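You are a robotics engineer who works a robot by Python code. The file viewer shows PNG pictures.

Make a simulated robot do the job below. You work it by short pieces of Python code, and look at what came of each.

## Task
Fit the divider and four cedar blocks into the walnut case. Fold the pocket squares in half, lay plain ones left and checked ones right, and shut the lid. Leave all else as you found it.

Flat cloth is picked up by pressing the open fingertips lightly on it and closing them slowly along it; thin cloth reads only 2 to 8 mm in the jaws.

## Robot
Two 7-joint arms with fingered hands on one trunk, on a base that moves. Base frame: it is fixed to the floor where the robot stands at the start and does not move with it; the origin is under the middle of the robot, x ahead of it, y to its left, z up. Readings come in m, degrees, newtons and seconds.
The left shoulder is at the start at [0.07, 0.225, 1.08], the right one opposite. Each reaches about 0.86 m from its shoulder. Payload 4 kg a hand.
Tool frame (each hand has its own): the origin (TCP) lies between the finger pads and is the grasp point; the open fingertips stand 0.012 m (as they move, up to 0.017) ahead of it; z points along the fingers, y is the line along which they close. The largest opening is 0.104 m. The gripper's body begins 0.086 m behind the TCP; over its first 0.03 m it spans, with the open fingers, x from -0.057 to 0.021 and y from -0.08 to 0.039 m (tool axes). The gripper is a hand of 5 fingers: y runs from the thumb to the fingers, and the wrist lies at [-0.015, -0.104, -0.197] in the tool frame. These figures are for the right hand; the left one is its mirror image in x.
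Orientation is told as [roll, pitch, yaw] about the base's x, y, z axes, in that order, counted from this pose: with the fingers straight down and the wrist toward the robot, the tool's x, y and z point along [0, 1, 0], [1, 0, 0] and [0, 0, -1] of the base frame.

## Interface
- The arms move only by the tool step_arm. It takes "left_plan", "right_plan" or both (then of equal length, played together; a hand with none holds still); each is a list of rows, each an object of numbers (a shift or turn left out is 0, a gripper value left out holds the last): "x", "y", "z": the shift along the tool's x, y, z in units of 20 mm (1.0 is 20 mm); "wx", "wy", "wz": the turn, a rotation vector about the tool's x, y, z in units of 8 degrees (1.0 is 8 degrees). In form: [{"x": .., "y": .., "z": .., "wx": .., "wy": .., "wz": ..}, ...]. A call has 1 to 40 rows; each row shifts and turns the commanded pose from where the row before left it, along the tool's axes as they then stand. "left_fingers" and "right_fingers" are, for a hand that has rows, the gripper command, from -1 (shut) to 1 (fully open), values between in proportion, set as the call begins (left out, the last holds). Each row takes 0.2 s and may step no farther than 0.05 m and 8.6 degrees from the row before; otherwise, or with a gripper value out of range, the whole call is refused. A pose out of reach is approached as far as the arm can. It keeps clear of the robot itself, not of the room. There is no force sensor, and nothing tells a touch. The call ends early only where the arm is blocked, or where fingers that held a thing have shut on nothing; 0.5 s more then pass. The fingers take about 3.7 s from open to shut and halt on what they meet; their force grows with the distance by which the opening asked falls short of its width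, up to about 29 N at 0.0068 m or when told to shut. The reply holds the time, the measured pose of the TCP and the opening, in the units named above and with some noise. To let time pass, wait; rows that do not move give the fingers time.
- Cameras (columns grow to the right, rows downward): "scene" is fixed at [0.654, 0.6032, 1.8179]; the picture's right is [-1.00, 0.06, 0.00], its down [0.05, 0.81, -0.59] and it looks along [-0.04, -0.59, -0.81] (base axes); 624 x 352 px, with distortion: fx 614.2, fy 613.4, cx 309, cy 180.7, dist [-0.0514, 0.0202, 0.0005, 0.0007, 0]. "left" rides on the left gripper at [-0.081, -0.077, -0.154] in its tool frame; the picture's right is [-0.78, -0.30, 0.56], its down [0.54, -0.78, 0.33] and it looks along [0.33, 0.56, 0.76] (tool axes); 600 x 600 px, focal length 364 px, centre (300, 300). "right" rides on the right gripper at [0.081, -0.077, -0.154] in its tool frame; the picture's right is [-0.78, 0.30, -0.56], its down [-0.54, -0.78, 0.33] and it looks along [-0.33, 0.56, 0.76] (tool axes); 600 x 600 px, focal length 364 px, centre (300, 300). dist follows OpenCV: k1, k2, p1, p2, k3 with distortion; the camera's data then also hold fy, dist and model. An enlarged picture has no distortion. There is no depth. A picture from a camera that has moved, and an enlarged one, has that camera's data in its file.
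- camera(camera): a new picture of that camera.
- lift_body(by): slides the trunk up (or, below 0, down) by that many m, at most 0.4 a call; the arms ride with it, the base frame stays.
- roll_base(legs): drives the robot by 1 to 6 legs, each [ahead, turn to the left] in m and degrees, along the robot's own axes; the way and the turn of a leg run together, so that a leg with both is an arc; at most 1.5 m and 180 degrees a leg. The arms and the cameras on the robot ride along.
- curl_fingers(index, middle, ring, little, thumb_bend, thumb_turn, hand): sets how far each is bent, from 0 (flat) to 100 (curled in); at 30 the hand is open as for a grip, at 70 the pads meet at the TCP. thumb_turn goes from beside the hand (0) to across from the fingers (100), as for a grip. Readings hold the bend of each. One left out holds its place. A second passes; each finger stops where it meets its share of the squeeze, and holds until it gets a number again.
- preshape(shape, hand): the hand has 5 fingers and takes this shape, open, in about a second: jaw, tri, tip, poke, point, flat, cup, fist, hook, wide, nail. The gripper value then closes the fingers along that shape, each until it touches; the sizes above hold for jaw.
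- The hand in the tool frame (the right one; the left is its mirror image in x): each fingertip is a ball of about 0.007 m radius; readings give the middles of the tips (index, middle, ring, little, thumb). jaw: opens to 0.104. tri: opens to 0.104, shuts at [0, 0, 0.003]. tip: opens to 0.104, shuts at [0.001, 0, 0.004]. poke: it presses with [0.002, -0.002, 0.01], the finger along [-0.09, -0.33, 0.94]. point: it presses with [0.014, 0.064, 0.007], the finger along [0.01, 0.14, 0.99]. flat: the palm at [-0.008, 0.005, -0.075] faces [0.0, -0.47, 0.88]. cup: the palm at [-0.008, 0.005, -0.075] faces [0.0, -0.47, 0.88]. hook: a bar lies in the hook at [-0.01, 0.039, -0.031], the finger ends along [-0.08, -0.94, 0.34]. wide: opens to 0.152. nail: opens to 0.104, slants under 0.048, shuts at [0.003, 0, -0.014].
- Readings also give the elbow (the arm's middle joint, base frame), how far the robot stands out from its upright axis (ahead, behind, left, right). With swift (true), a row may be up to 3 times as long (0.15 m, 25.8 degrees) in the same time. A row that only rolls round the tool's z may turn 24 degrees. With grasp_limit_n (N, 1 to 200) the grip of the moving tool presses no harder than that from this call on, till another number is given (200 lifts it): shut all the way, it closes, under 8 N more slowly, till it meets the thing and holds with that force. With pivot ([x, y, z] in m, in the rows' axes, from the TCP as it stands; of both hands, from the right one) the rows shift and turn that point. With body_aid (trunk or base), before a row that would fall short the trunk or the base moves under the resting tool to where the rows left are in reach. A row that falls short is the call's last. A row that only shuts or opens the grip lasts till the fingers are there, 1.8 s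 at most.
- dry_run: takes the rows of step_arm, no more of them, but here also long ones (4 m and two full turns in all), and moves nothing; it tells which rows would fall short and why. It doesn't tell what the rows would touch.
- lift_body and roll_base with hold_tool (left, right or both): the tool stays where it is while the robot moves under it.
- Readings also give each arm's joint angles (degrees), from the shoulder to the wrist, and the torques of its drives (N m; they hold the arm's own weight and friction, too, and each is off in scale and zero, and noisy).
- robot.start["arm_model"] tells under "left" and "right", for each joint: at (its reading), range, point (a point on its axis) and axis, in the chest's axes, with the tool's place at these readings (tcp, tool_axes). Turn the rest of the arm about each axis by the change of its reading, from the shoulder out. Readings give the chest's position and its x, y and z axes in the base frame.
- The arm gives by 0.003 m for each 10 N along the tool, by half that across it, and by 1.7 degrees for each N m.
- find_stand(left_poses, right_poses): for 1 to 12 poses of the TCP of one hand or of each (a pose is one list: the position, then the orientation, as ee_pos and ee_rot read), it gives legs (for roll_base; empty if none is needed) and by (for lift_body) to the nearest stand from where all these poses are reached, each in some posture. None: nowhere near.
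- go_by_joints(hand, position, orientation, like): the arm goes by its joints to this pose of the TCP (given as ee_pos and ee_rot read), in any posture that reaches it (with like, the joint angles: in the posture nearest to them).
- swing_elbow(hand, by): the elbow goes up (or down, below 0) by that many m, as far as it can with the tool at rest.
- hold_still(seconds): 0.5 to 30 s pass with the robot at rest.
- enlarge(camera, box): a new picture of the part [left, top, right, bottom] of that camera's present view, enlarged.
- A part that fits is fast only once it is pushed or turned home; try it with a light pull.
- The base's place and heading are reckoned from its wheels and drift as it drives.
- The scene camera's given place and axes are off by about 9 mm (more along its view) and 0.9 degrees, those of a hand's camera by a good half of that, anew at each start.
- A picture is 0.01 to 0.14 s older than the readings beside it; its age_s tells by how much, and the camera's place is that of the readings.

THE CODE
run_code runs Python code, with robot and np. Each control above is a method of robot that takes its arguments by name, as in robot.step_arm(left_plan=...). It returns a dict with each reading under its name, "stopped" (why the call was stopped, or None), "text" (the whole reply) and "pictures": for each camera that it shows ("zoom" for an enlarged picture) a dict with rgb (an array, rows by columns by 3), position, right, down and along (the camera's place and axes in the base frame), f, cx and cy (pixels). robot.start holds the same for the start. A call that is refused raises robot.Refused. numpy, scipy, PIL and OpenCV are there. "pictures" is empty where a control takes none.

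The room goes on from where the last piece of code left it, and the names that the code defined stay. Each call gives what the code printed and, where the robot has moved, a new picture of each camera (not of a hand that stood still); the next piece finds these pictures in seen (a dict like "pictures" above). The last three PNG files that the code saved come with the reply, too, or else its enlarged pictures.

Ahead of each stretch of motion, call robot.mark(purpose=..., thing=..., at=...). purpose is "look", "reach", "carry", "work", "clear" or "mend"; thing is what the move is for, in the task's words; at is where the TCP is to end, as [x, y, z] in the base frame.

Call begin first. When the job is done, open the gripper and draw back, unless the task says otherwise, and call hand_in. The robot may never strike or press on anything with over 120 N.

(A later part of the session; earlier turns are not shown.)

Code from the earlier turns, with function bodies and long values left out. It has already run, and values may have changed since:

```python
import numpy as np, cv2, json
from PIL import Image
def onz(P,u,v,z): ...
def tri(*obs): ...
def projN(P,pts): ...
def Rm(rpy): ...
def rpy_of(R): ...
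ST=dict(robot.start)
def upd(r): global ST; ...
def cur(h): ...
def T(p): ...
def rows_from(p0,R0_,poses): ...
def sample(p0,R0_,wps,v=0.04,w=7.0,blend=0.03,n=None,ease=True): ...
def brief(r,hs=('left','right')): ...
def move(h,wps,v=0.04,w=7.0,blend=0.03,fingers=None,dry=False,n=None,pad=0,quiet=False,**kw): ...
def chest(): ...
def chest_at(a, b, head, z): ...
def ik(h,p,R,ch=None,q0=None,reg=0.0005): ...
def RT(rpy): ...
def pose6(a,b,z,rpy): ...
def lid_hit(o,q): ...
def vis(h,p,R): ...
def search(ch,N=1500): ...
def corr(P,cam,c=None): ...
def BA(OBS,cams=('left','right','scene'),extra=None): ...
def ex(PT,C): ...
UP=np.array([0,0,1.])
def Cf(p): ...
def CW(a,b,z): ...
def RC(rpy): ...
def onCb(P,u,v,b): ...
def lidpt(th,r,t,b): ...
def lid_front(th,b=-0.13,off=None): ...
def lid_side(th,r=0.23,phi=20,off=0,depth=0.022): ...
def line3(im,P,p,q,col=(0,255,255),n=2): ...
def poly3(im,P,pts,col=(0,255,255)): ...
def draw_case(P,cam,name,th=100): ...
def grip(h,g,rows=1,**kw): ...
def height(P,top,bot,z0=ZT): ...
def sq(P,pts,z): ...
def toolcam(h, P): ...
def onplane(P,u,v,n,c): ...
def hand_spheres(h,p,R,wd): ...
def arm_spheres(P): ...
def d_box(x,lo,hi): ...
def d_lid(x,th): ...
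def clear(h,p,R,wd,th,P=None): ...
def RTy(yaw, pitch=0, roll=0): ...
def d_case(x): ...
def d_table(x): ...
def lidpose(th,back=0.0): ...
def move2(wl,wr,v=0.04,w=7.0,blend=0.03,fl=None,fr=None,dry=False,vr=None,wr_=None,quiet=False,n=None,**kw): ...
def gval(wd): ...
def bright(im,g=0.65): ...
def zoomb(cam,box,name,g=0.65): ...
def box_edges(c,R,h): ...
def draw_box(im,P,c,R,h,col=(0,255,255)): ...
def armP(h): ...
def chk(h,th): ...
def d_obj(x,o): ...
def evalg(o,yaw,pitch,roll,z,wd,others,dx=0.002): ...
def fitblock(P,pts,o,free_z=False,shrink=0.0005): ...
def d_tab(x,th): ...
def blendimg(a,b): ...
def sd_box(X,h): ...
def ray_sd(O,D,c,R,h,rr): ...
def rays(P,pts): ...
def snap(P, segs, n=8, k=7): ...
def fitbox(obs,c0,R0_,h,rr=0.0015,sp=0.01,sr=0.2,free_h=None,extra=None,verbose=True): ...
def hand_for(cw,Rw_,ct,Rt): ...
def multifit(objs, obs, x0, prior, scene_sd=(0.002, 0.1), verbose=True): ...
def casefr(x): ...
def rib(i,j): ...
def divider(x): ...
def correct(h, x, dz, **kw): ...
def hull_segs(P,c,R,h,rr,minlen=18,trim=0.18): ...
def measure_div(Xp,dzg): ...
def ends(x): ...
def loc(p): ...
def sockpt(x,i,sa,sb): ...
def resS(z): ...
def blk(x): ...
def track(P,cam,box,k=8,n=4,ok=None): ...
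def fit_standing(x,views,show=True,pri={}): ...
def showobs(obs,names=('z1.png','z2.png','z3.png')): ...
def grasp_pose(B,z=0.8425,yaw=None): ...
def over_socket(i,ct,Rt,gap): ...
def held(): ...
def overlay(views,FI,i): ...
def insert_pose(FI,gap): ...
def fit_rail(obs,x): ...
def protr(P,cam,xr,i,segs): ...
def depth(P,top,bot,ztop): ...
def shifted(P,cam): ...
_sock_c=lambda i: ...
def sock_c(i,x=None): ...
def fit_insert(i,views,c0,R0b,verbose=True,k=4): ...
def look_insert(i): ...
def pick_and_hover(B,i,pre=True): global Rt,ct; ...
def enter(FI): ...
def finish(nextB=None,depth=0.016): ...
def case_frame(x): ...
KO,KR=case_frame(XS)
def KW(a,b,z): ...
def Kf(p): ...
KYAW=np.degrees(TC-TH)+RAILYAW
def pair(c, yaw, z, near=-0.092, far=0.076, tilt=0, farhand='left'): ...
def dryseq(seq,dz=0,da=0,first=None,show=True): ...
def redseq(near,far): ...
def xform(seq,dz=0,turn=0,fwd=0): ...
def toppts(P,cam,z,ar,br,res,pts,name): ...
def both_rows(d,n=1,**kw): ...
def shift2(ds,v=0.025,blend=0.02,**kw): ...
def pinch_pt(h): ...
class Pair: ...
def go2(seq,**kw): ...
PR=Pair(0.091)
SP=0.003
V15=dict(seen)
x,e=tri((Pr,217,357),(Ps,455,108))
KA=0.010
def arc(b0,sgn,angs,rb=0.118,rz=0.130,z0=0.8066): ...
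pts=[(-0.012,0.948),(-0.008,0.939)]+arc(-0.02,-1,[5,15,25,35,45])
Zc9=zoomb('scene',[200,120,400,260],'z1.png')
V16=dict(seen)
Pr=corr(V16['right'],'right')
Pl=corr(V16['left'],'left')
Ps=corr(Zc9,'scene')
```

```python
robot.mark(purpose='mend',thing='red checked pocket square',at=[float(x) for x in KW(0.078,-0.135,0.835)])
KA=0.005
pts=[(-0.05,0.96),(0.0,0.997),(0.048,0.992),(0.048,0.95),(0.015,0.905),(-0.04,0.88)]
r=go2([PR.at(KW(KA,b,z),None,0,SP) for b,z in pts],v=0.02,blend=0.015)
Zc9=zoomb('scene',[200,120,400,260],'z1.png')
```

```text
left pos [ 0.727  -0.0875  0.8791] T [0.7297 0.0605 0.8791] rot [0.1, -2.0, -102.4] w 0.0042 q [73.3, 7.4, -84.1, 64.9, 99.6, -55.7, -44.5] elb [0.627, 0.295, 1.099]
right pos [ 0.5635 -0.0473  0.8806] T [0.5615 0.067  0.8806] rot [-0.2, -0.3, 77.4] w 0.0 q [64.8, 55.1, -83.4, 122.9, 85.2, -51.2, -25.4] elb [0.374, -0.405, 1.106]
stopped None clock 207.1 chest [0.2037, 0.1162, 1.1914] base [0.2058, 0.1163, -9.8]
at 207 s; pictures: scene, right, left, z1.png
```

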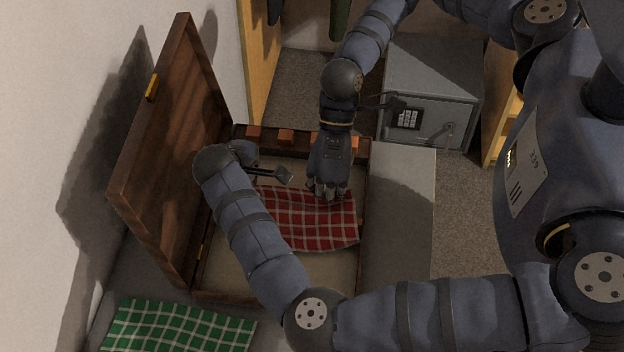

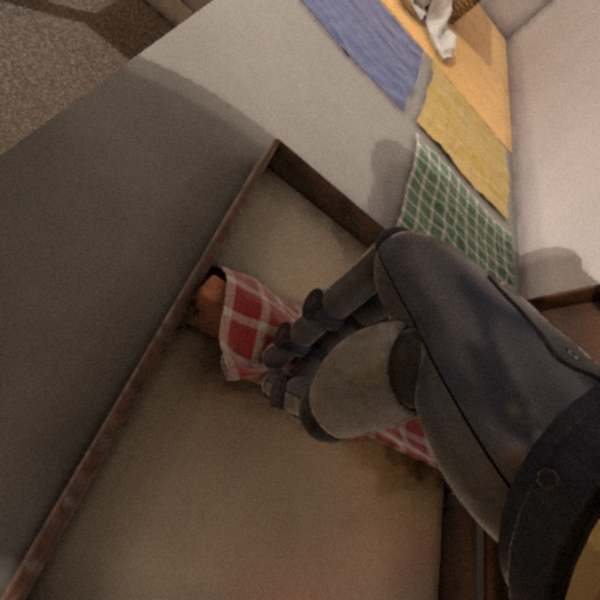

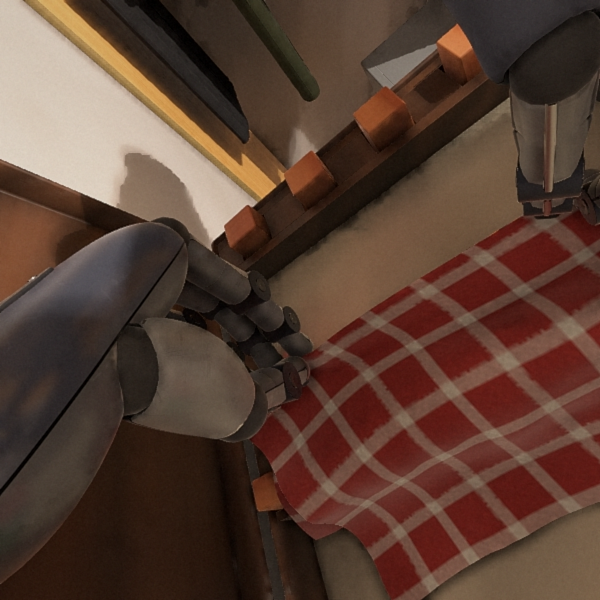

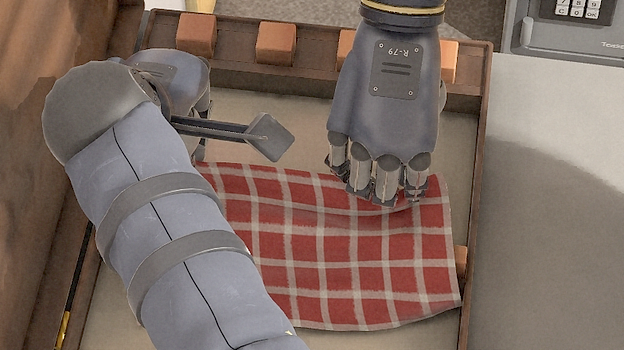

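```python
pts=[(-0.09,0.862),(-0.134,0.84)]
r=go2([PR.at(KW(KA,b,z),None,0,SP) for b,z in pts],v=0.012,blend=0.01)
Zc9=zoomb('scene',[200,120,400,260],'z1.png')
```

```text
left pos [ 0.7079 -0.1809  0.8401] T [ 0.7298 -0.0349  0.8401] rot [0.1, -2.1, -102.5] w 0.0042 q [70.1, -11.7, -84.4, 41.5, 99.4, -53.4, -50.9] elb [0.593, 0.19, 1.085]
right pos [ 0.545  -0.1403  0.8399] T [ 0.5621 -0.0278  0.8399] rot [-0.2, -0.3, 77.4] w 0.0 q [57.7, 68.4, -82.4, 118.3, 96.7, -47.7, -49.4] elb [0.301, -0.433, 1.119]
stopped None clock 209.6 chest [0.2037, 0.1161, 1.1914] base [0.2058, 0.1163, -9.8]
at 210 s; pictures: scene, right, left, z1.png
```

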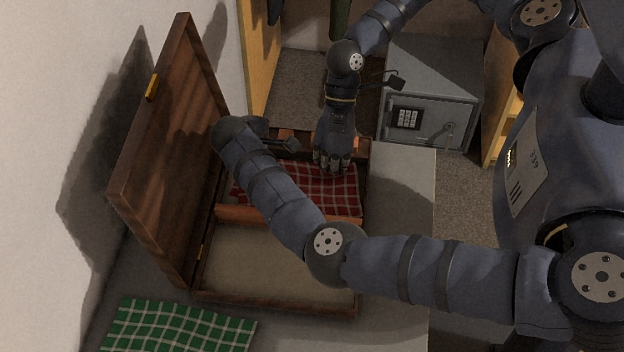

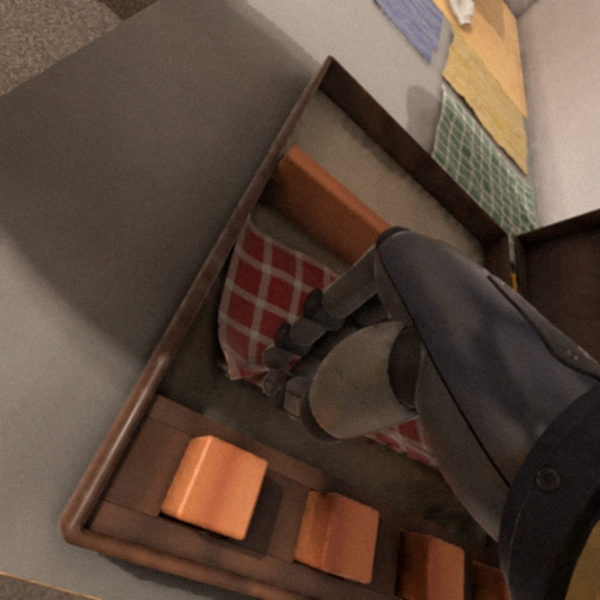

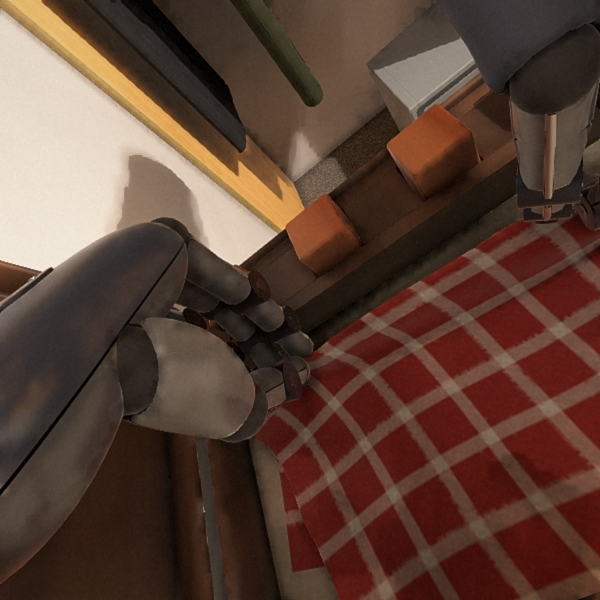

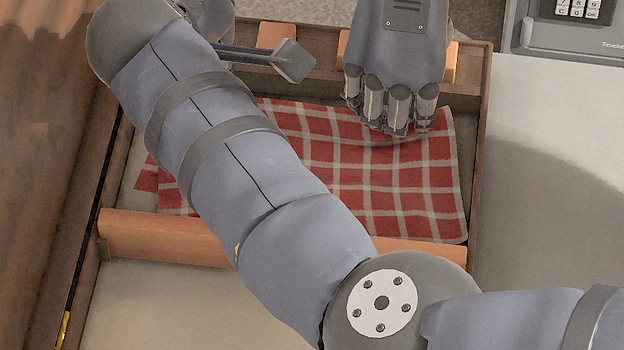

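```python
V17=dict(seen);Pr=corr(V17['right'],'right');Pl=corr(V17['left'],'left');Ps=corr(Zc9,'scene')
print('low far corner',Kf(onz(Pl,293,571,0.808)),Kf(onz(Ps,134,188,0.808)),'top far',Kf(onz(Ps,157,213,0.81)),Kf(onz(Pl,340,598,0.81)))
x,e=tri((Pr,248,218),(Ps,467,240));print('near top corner',Kf(x),e)
Zd2=zoomb('right',[190,190,400,400],'z2.png');Zd1=zoomb('left',[220,380,440,600],'z1.png')
```

```text
low far corner [ 0.1323 -0.055   0.808 ] [ 0.1268 -0.055   0.808 ] top far [ 0.1031 -0.0325  0.81  ] [ 0.1093 -0.0396  0.81  ]
near top corner [-0.1401 -0.0393  0.8136] [0.0022735056975490284, 0.0022735056975492583]
at 210 s; pictures: z2.png, z1.png
```

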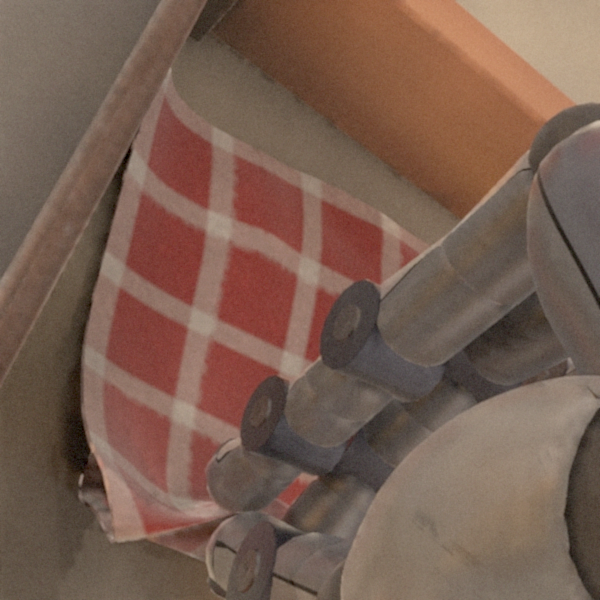

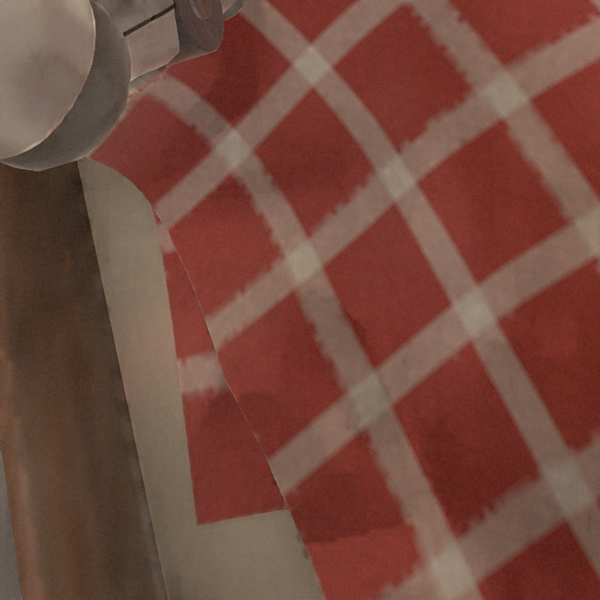

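```python
robot.mark(purpose='work',thing='red checked pocket square',at=[float(x) for x in KW(0.08,-0.141,0.829)])
r=go2([PR.at(KW(0.007,-0.141,0.829),None,-15,SP)],v=0.005,w=4)
robot.mark(purpose='clear',thing='red checked pocket square',at=[float(x) for x in KW(0.08,-0.12,0.88)])
z=[dict(x=0.)]*3
r=upd(robot.step_arm(left_plan=z,right_plan=z,left_fingers=gval(0.016),right_fingers=gval(0.016)));print(r['left_gripper_width'],r['right_gripper_width'],r['stopped'])
pl,Rl=cur('left');pr,Rr=cur('right')
r=move2([(pl+UP*0.03+KR[:,1]*0.008,Rl),(KW(0.07,-0.09,0.885),RTy(KYAW-90))],[(pr+UP*0.03+KR[:,1]*0.008,Rr),(KW(-0.10,-0.12,0.92),RTy(KYAW+90))],v=0.015,blend=0.01)
Zc9=zoomb('scene',[200,120,400,260],'z1.png')
```

```text
left pos [ 0.7079 -0.187   0.8294] T [ 0.731  -0.0408  0.8294] rot [0.8, -16.7, -102.3] w 0.0042 q [63.8, -6.3, -80.5, 44.7, 110.6, -45.0, -65.6] elb [0.591, 0.2211, 1.051]
right pos [ 0.5456 -0.1475  0.8278] T [ 0.5641 -0.0348  0.8278] rot [-0.5, 15.1, 77.4] w 0.0 q [63.3, 61.4, -87.3, 119.9, 79.2, -59.2, -31.0] elb [0.342, -0.42, 1.114]
stopped None clock 210.9 chest [0.2038, 0.1161, 1.1925] base [0.2058, 0.1163, -9.8]
0.017 0.015 None
left pos [ 0.7066 -0.1357  0.8854] T [0.7195 0.0092 0.8854] rot [-0.3, -0.2, -101.8] w 0.017 q [78.4, -0.6, -92.1, 59.7, 104.4, -51.9, -40.3] elb [0.625, 0.248, 1.126]
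right pos [ 0.5335 -0.1301  0.9202] T [ 0.5488 -0.0202  0.9202] rot [0.0, 0.2, 78.4] w 0.015 q [65.6, 71.4, -77.8, 126.5, 100.8, -56.0, -41.5] elb [0.295, -0.439, 1.146]
stopped None clock 214.2 chest [0.2036, 0.116, 1.1927] base [0.2058, 0.1163, -9.8]
at 214 s; pictures: scene, right, left, z1.png
```

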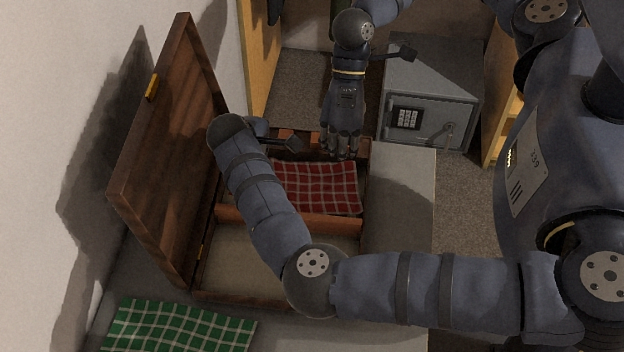

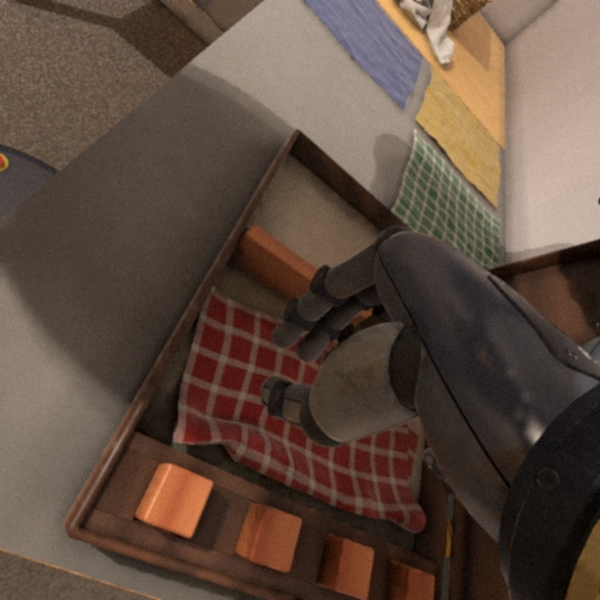

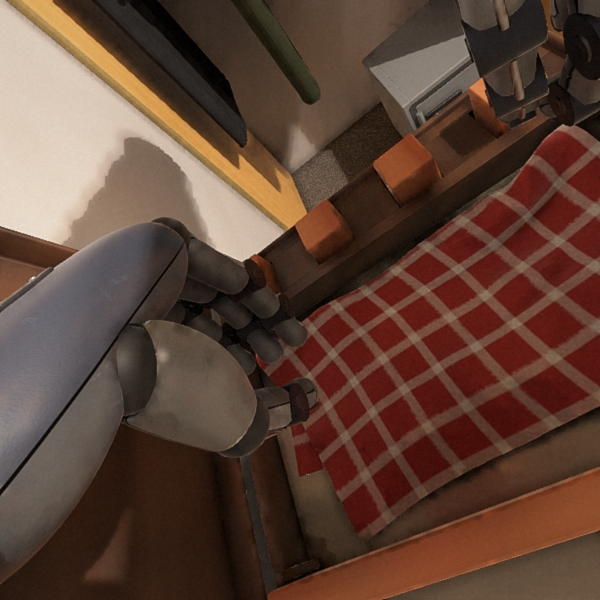

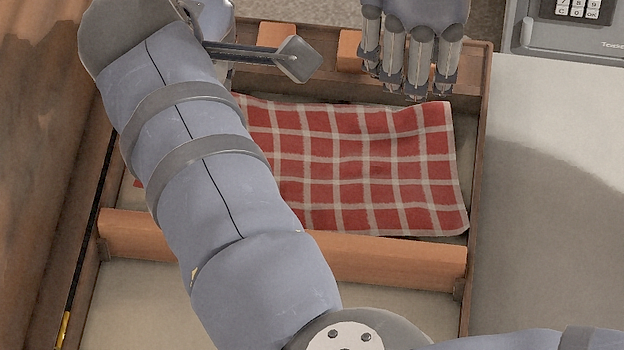

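```python
V18=dict(seen)
def topK(P,cam,z,name=None,ar=(-0.16,0.16),br=(-0.22,0.19),res=0.0005,pts=()):
    Q=corr(P,cam);As=np.arange(ar[1],ar[0],-res);Bs=np.arange(br[1],br[0],-res)
    X,Y=np.meshgrid(As,Bs,indexing='ij');p3=KO+X[...,None]*KR[:,0]+Y[...,None]*KR[:,1]+UP*z
    u,v=projN(Q,p3);im=np.ascontiguousarray(cv2.remap(bright(P['rgb'],0.6),u.astype(np.float32),v.astype(np.float32),cv2.INTER_CUBIC));ov=im.copy()
    for x in np.arange(-0.15,0.16,0.05):
        r=int(round((ar[1]-x)/res));cv2.line(ov,(0,r),(im.shape[1],r),(0,255,255),1)
    for y in np.arange(-0.2,0.2,0.05):
        c=int(round((br[1]-y)/res));cv2.line(ov,(c,0),(c,im.shape[0]),(0,255,255),1)
    im=cv2.addWeighted(ov,.3,im,.7,0)
    for x in np.arange(-0.15,0.16,0.05): cv2.putText(im,'%.2f'%x,(0,int(round((ar[1]-x)/res))-2),0,0.4,(255,255,0),1)
    for y in np.arange(-0.2,0.2,0.05): cv2.putText(im,'%.2f'%y,(int(round((br[1]-y)/res))+2,12),0,0.4,(255,255,0),1)
    if name: Image.fromarray(im).save(name)
    return im
br=(-0.20,0.03)
Image.fromarray(np.hstack([topK(V18['left'],'left',0.810,br=br),topK(V18['right'],'right',0.810,br=br)])).save('z1.png')
Zd2=zoomb('right',[160,380,260,480],'z2.png');Zd1=zoomb('right',[340,420,460,540],'z3.png')
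```

```text
at 214 s; pictures: z1.png, z2.png, z3.png
```

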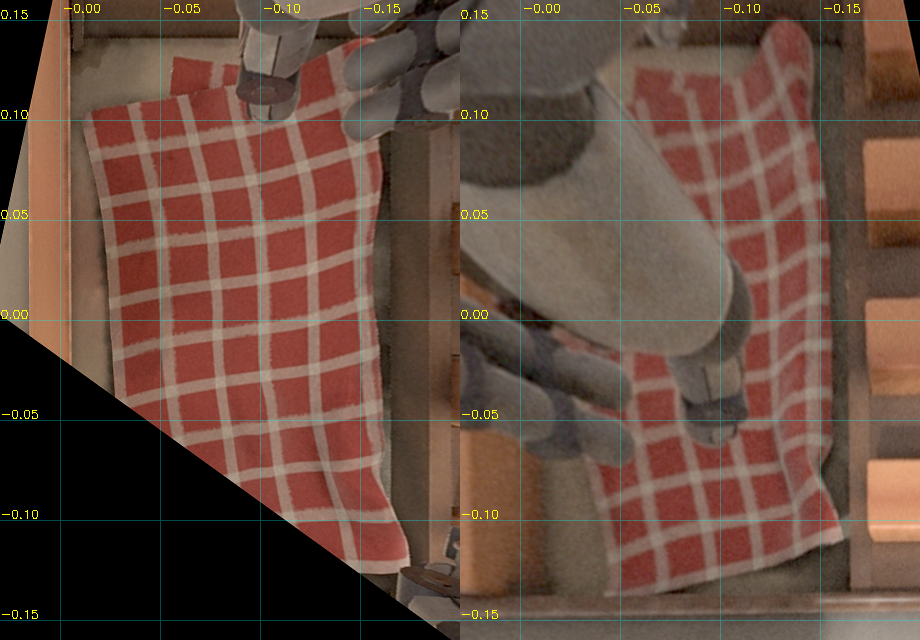

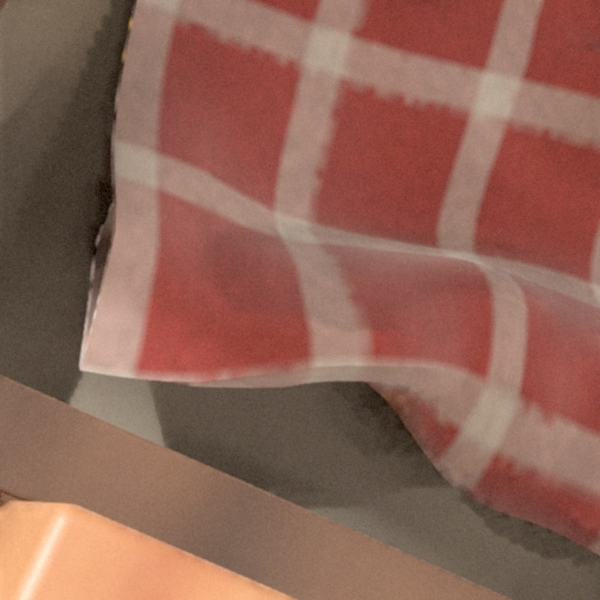

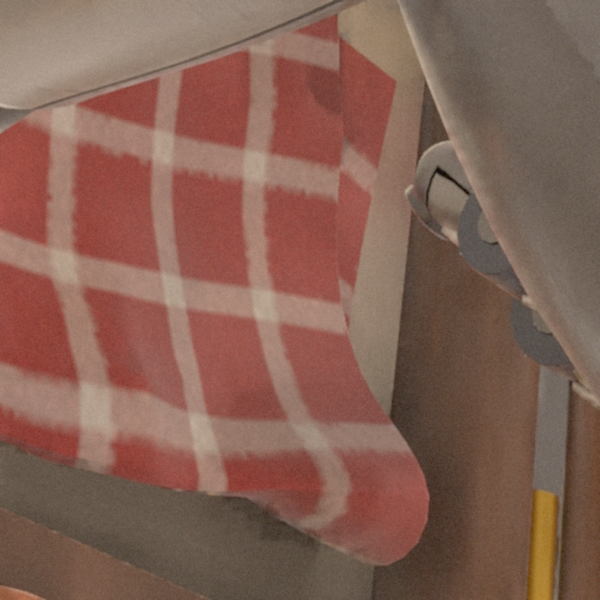

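```python
import inspect
V19={c:robot.camera(camera=c)['pictures'][c] for c in('scene','left','right')}
brief(ST)
Image.fromarray(V19['scene']['rgb']).resize((1248,704),Image.LANCZOS).save('s.png')
a=topK(V19['left'],'left',0.812);b=topK(V19['right'],'right',0.812)
Image.fromarray(np.hstack([a,b])).save('k.png')
Image.fromarray(np.hstack([bright(V19['left']['rgb'],0.6),bright(V19['right']['rgb'],0.6)])).save('h.png')
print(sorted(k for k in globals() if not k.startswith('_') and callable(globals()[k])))
```

```text
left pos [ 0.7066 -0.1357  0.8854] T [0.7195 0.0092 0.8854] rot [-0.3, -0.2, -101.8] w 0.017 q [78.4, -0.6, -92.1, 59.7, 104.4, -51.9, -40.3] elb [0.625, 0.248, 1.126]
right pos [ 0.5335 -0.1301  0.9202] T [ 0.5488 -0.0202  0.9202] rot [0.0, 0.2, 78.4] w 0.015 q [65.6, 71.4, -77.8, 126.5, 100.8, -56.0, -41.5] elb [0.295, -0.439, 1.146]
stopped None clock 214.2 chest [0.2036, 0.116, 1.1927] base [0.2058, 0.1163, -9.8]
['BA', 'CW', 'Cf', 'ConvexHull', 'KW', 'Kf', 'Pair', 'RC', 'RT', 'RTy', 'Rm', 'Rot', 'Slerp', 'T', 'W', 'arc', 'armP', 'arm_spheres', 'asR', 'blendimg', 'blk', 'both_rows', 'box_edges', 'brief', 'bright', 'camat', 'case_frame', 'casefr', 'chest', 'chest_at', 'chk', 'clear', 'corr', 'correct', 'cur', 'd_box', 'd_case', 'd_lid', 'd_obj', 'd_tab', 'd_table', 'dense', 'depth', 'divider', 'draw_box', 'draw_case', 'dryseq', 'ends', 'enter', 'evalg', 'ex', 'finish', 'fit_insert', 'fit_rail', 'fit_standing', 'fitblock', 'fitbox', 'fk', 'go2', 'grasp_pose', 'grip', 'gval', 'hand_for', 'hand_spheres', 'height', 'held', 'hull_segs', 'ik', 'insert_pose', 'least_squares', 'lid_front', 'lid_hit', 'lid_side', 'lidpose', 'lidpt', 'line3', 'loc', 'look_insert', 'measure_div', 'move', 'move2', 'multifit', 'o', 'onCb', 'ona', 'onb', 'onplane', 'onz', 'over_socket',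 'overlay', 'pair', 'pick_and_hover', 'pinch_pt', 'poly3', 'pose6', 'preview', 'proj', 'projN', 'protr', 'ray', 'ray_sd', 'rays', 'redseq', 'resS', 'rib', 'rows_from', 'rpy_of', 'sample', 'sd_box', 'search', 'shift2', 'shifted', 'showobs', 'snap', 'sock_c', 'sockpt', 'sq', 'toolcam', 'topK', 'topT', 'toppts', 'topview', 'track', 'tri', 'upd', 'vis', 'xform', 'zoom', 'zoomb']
at 214 s; pictures: s.png, k.png, h.png
```

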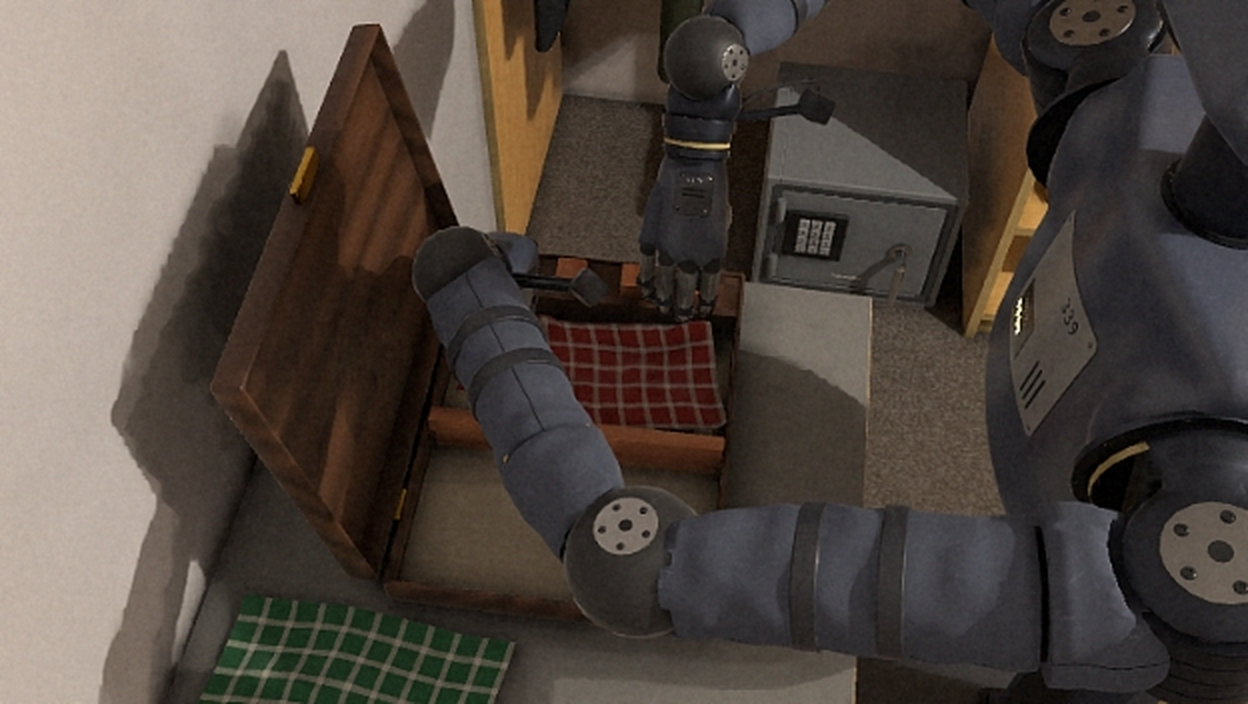

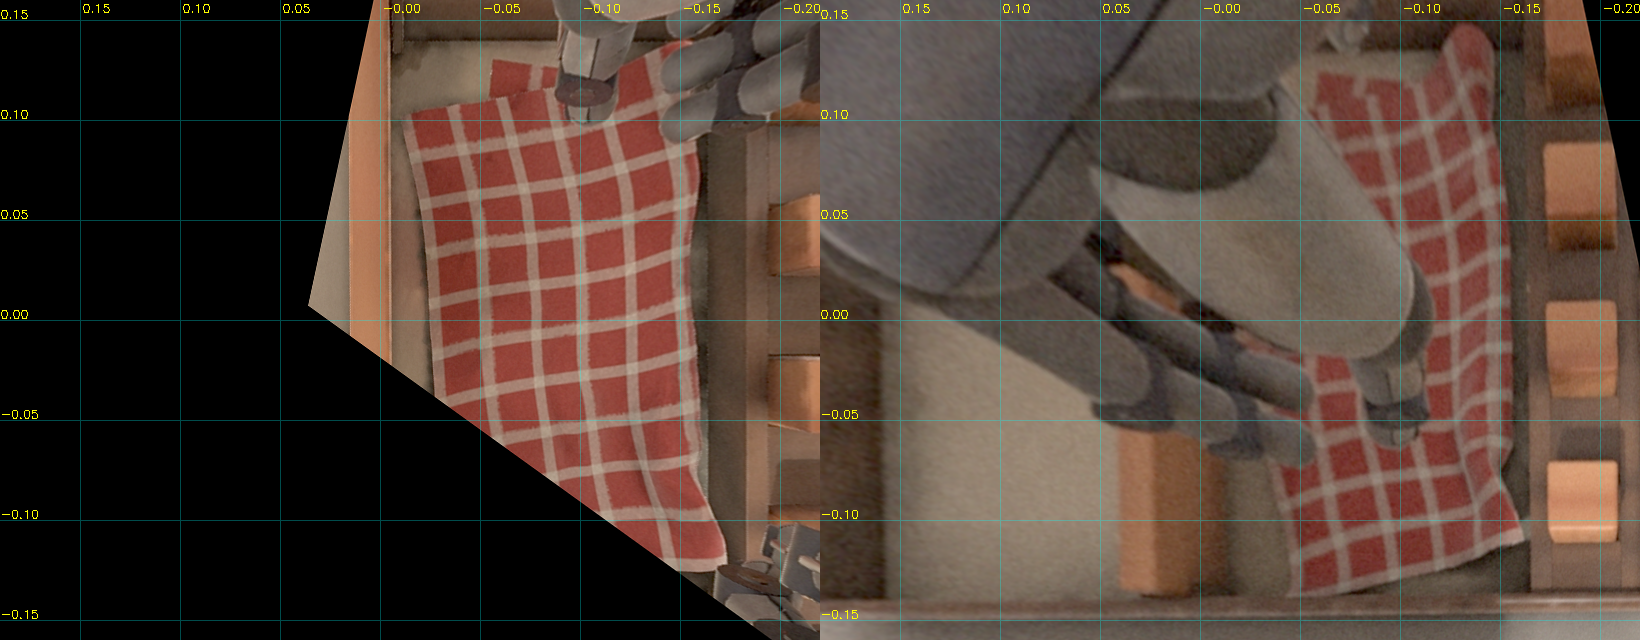

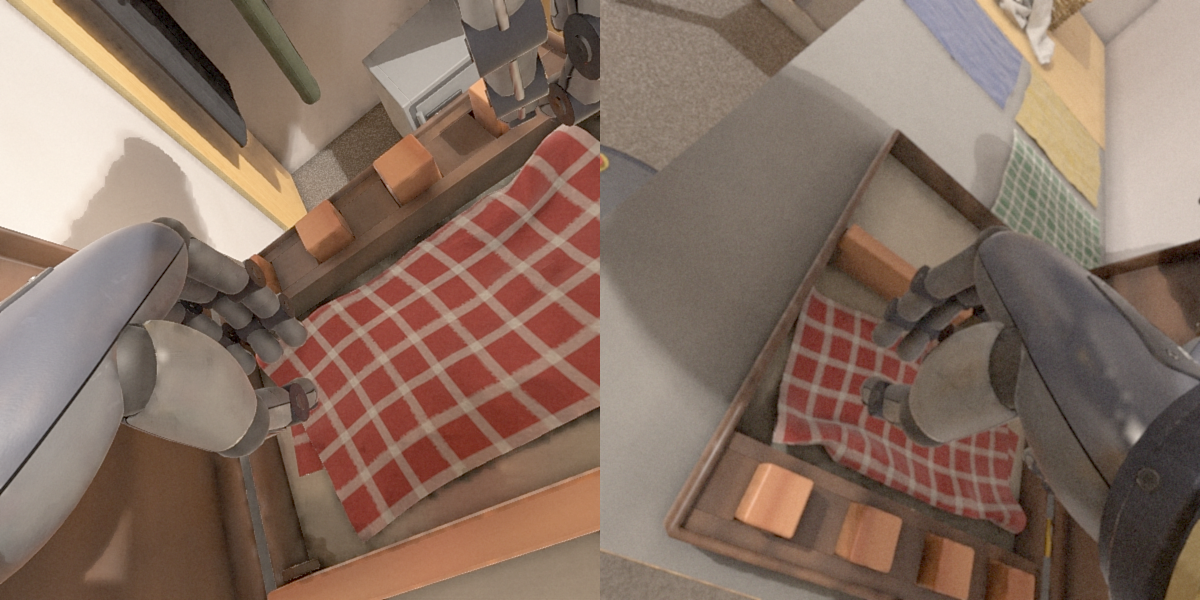

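```python
R0=RTy(KYAW-90,pitch=-2)
# check that pitch -2 lowers the thumb
for Rr_ in (RTy(KYAW-90),R0):
    print('thumb z',(Rr_@np.array([0,-0.037,0.003]))[2],'finger z',(Rr_@np.array([0,0.037,0.004]))[2],'ring',(Rr_@np.array([0.028,0.037,0.0]))[2])
print({k:v for k,v in ST.items() if 'tip' in k})
p0=KW(0.058,-0.080,0.8175)
r=move('left',[(KW(0.058,-0.080,0.835),R0),(p0,R0)],v=0.012,dry=True)
```

```text
thumb z -0.004289453859049824 finger z -0.0027062819300838477 ring 0.001291281377992536
thumb z -0.004289453859049824 finger z -0.0027062819300838477 ring 0.001291281377992536
{'left_fingertips': [[-0.006, 0.0148, 0.0039], [0.0109, 0.0148, 0.004], [0.026, 0.0146, -0.0006], [0.0436, 0.017, -0.0119], [-0.0003, -0.0158, 0.003]], 'right_fingertips': [[0.0057, 0.0155, 0.0039], [-0.011, 0.0148, 0.0034], [-0.0277, 0.0149, -0.0005], [-0.0419, 0.0184, -0.0124], [0.0008, -0.0165, 0.0029]]}
17 left hand would fall short: row 12, 13, 14, 15, 16, 17 (row 12: the arm would meet the other arm; short by 0.002 m and 3.0 degrees; the last pose is in reach with the trunk moved by -0.1 m; with body_aid the robot looks for a place from which the rows are in reach)
left fingertips at the last pose, as now bent (base frame): [[0.711, -0.151, 0.813], [0.711, -0.134, 0.813], [0.711, -0.118, 0.818], [0.713, -0.102, 0.831], [0.68, -0.145, 0.813]]
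at 214 s; pictures: scene
```

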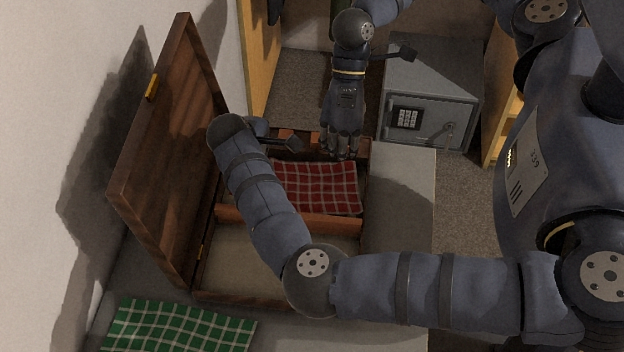

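```python
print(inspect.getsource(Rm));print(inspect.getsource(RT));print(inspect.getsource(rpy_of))
R0=np.array([[0,1,0],[1,0,0],[0,0,-1.]])
import types,dis
used=set()
def walk(co):
    for ins in dis.get_instructions(co):
        if ins.opname=='LOAD_GLOBAL': used.add(ins.argval)
    for c_ in co.co_consts:
        if isinstance(c_,types.CodeType): walk(c_)
for k_,f_ in list(globals().items()):
    if isinstance(f_,types.FunctionType) and f_.__globals__ is globals(): walk(f_.__code__)
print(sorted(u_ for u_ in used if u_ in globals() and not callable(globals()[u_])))
print(cur('left')[1],RTy(KYAW-90))
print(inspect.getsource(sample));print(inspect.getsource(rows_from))
```

```text
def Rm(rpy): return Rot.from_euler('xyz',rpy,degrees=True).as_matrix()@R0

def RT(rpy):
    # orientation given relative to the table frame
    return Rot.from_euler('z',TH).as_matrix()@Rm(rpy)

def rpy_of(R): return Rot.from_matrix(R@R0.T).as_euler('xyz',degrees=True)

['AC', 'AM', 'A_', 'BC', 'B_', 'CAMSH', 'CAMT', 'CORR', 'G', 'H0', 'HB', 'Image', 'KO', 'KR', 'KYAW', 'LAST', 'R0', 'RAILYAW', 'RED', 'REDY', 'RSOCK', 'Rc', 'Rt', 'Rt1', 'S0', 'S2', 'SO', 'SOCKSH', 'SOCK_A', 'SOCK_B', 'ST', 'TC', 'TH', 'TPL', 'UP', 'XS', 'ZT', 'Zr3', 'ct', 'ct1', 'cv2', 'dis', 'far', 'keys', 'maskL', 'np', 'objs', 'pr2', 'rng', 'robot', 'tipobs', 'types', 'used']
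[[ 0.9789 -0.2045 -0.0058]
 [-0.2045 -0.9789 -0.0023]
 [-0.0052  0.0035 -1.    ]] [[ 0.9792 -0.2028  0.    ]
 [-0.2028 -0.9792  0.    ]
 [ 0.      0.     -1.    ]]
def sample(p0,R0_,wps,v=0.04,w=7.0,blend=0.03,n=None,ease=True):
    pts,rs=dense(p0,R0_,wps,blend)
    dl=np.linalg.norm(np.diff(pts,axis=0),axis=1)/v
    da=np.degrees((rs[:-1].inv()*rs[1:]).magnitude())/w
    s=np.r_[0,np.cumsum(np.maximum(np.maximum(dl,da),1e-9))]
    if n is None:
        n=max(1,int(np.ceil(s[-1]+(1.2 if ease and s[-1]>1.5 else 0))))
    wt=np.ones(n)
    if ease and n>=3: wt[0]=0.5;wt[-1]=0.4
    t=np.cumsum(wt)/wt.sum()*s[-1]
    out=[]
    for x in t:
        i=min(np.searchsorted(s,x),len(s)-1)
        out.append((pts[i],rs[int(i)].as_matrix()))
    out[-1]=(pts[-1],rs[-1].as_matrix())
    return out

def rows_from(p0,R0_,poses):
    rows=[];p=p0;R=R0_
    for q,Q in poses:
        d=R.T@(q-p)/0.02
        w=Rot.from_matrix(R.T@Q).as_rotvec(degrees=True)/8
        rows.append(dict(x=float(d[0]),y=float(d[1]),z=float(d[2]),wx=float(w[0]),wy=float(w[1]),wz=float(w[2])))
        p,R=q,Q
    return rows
at 214 s; pictures: none, as the robot has not moved
```

```python
Rp=RTy(KYAW-90,pitch=-2)
for Rr_ in (RTy(KYAW-90),Rp):
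    print('thumb z',(Rr_@np.array([0,-0.037,0.003]))[2],'finger z',(Rr_@np.array([0,0.037,0.004]))[2])
pA=KW(0.058,-0.080,0.8175)
r=move('left',[(KW(0.058,-0.080,0.835),Rp),(pA,Rp),(KW(0.074,-0.117,0.8175),RTy(KYAW-98,pitch=-2))],v=0.012,dry=True)
```

```text
thumb z -0.003 finger z -0.004
thumb z -0.004289453859049824 finger z -0.0027062819300838477
10 every row is in reach
left fingertips at the last pose, as now bent (base frame): [[0.695, -0.174, 0.813], [0.711, -0.18, 0.814], [0.726, -0.185, 0.818], [0.74, -0.192, 0.83], [0.711, -0.147, 0.813]]
at 214 s; pictures: scene
```

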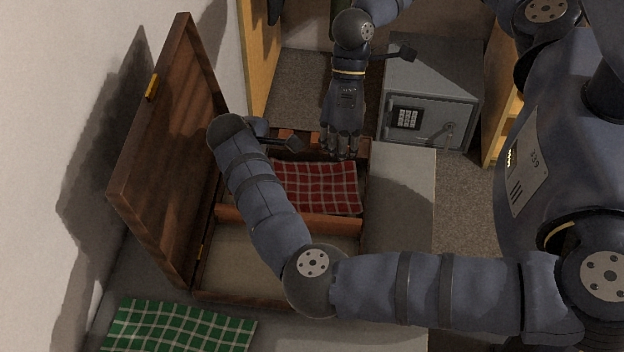

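```python
Rp=RTy(KYAW-90,pitch=-1.2)
robot.mark(purpose='mend',thing='red checked pocket square: even out the fold',at=KW(0.074,-0.117,0.8175).tolist())
r=move('left',[(KW(0.058,-0.080,0.835),Rp),(KW(0.058,-0.080,0.8172),Rp)],n=9,blend=0.01,fingers=gval(0.06))
print(Kf(cur('left')[0]),ST['left_torques'] if 'left_torques' in ST else [k for k in ST if 'torq' in k])
PA=robot.camera(camera='left')['pictures']['left']
r=move('left',[(KW(0.067,-0.098,0.8168),RTy(KYAW-94,pitch=-1.2))],n=4)
print(Kf(cur('left')[0]))
PB=robot.camera(camera='left')['pictures']['left']
Image.fromarray(np.hstack([topK(PA,'left',0.810),topK(PB,'left',0.810)])).save('k.png')
```

```text
left pos [ 0.6971 -0.1232  0.8177] T [0.7076 0.0195 0.8177] rot [0.2, -1.2, -101.8] w 0.0586 q [71.8, 0.9, -94.5, 59.8, 102.4, -45.9, -44.0] elb [0.617, 0.258, 1.087]
stopped None clock 216.3 chest [0.2036, 0.1162, 1.1919] base [0.2058, 0.1163, -9.8]
[ 0.0582 -0.0801  0.8177] ['left_joint torques', 'right_joint torques']
left pos [ 0.7019 -0.1421  0.818 ] T [0.7161 0.0019 0.818 ] rot [-0.3, -0.9, -105.7] w 0.0607 q [70.8, -5.1, -91.5, 49.2, 105.6, -51.3, -53.3] elb [0.606, 0.225, 1.084]
stopped None clock 217.5 chest [0.2031, 0.1164, 1.1918] base [0.2058, 0.1163, -9.8]
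[ 0.0667 -0.0976  0.818 ]
at 218 s; pictures: scene, left, k.png
```

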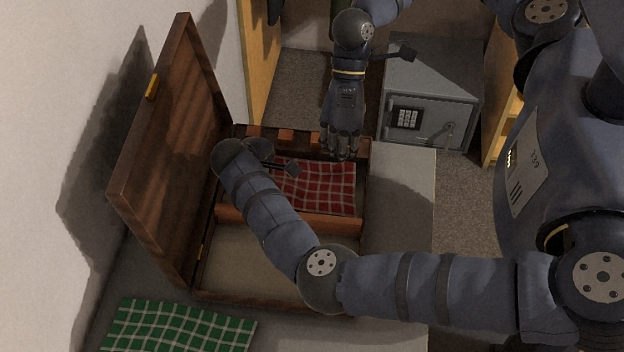

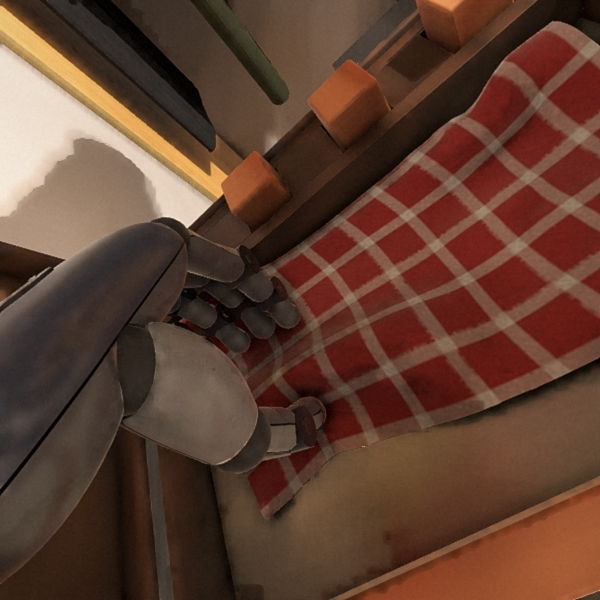

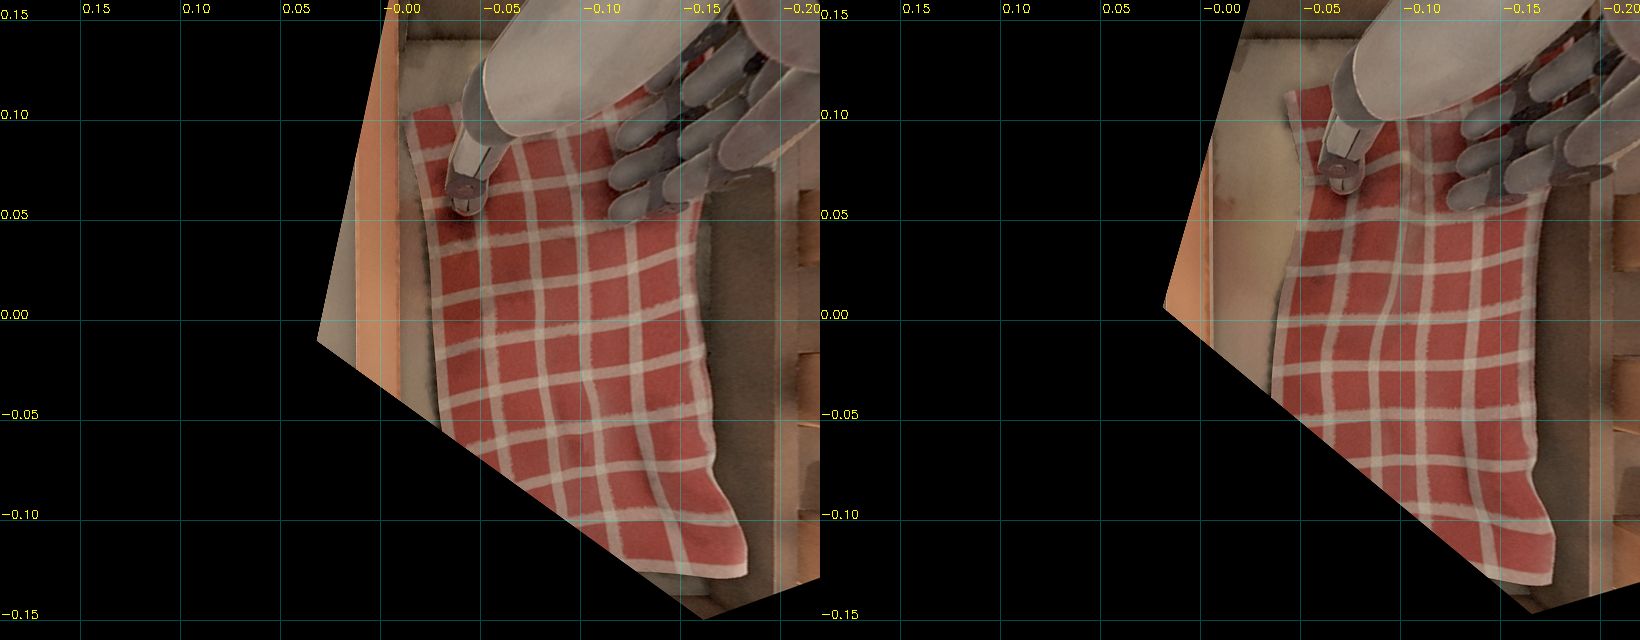

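```python
PR=robot.camera(camera='right')['pictures']['right']
Image.fromarray(np.hstack([topK(PR,'right',0.810),topK(PB,'left',0.810)])).save('k.png')
zoomb('right',[290,370,470,550],'z1.png',0.6)
zoomb('left',[170,260,430,520],'z2.png',0.6)
print(ST['left_fingertips'])
```

```text
[[-0.0049, 0.0366, 0.0039], [0.0108, 0.0356, 0.0045], [0.0272, 0.0339, -0.0006], [0.0421, 0.0357, -0.0123], [0.0004, -0.0391, 0.0032]]
at 218 s; pictures: k.png, z1.png, z2.png
```

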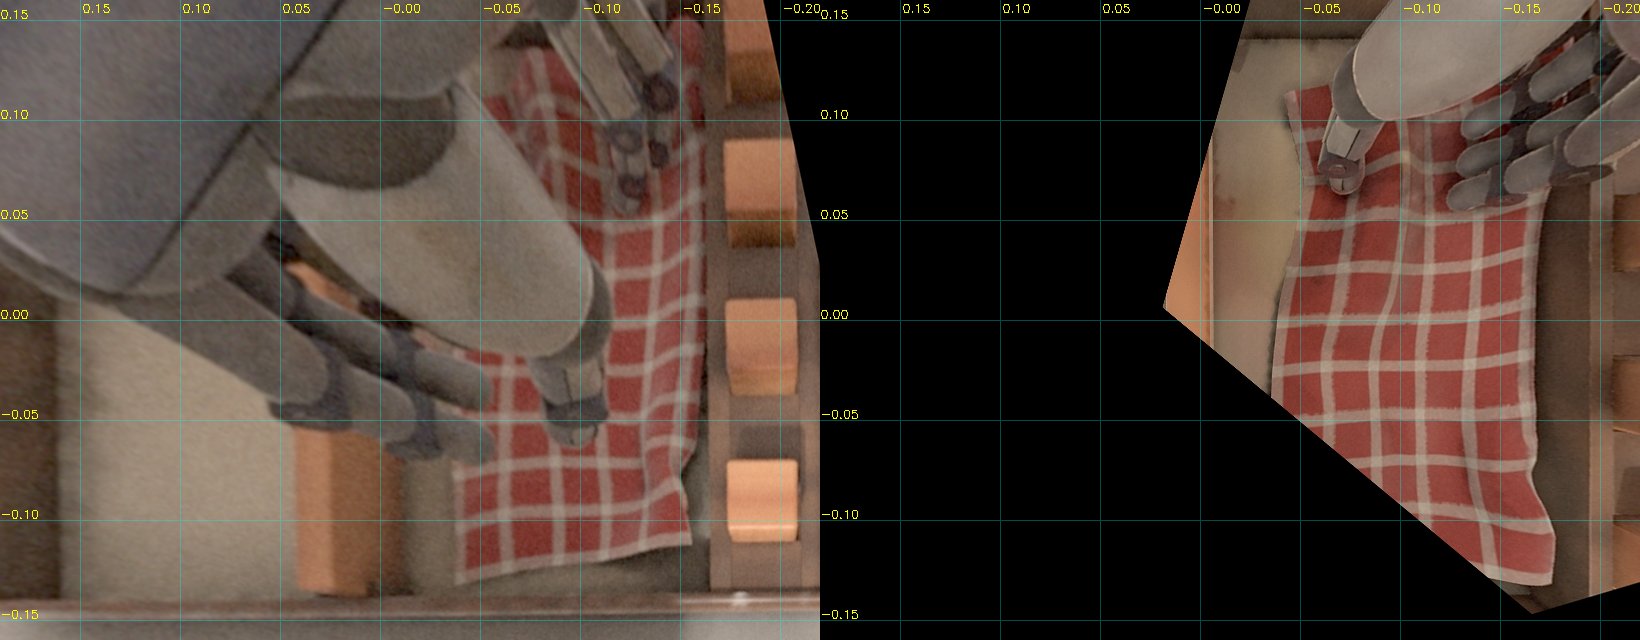

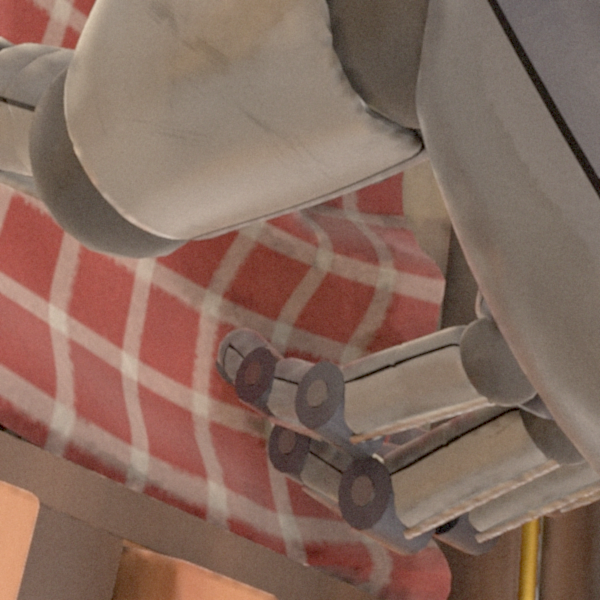

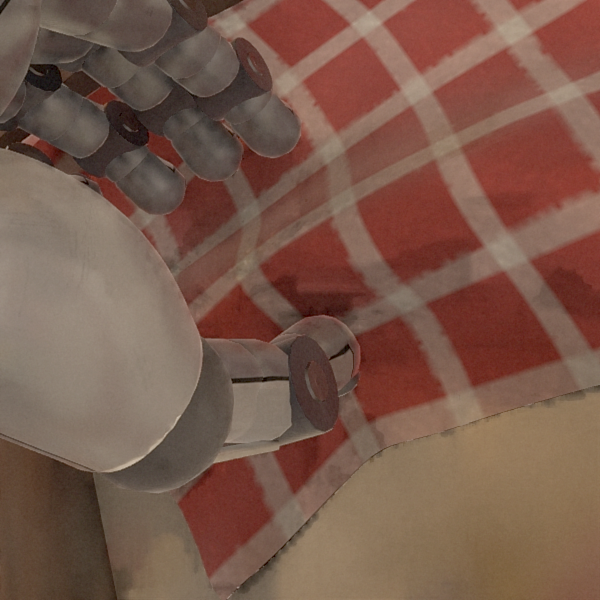

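```python
r=move('left',[(KW(0.072,-0.107,0.8166),RTy(KYAW-95,pitch=-0.5))],n=4,fingers=gval(0.074))
print(Kf(cur('left')[0]))
PA=robot.camera(camera='left')['pictures']['left']
robot.mark(purpose='clear',thing='red checked pocket square',at=KW(0.065,-0.09,0.90).tolist())
r=move('left',[(KW(0.072,-0.105,0.84),RTy(KYAW-95)),(KW(0.065,-0.09,0.90),RTy(KYAW-92))],v=0.025)
PB=robot.camera(camera='left')['pictures']['left'];PR=robot.camera(camera='right')['pictures']['right']
Image.fromarray(np.hstack([topK(PA,'left',0.810),topK(PB,'left',0.810),topK(PR,'right',0.810)])).save('k.png')
```

```text
left pos [ 0.7055 -0.152   0.8169] T [ 0.7217 -0.007   0.8169] rot [0.3, -0.9, -106.8] w 0.0754 q [70.3, -8.1, -90.4, 44.2, 106.1, -52.6, -57.0] elb [0.6, 0.209, 1.083]
stopped None clock 219.2 chest [0.2031, 0.1166, 1.1918] base [0.2058, 0.1163, -9.8]
[ 0.0722 -0.1066  0.8169]
left pos [ 0.7018 -0.1353  0.8983] T [0.7147 0.0086 0.8983] rot [0.1, 0.2, -103.6] w 0.0722 q [80.2, -0.4, -92.5, 61.3, 105.5, -52.9, -40.5] elb [0.627, 0.249, 1.135]
stopped None clock 221.4 chest [0.2038, 0.1159, 1.1924] base [0.2058, 0.1163, -9.8]
at 221 s; pictures: scene, left
```

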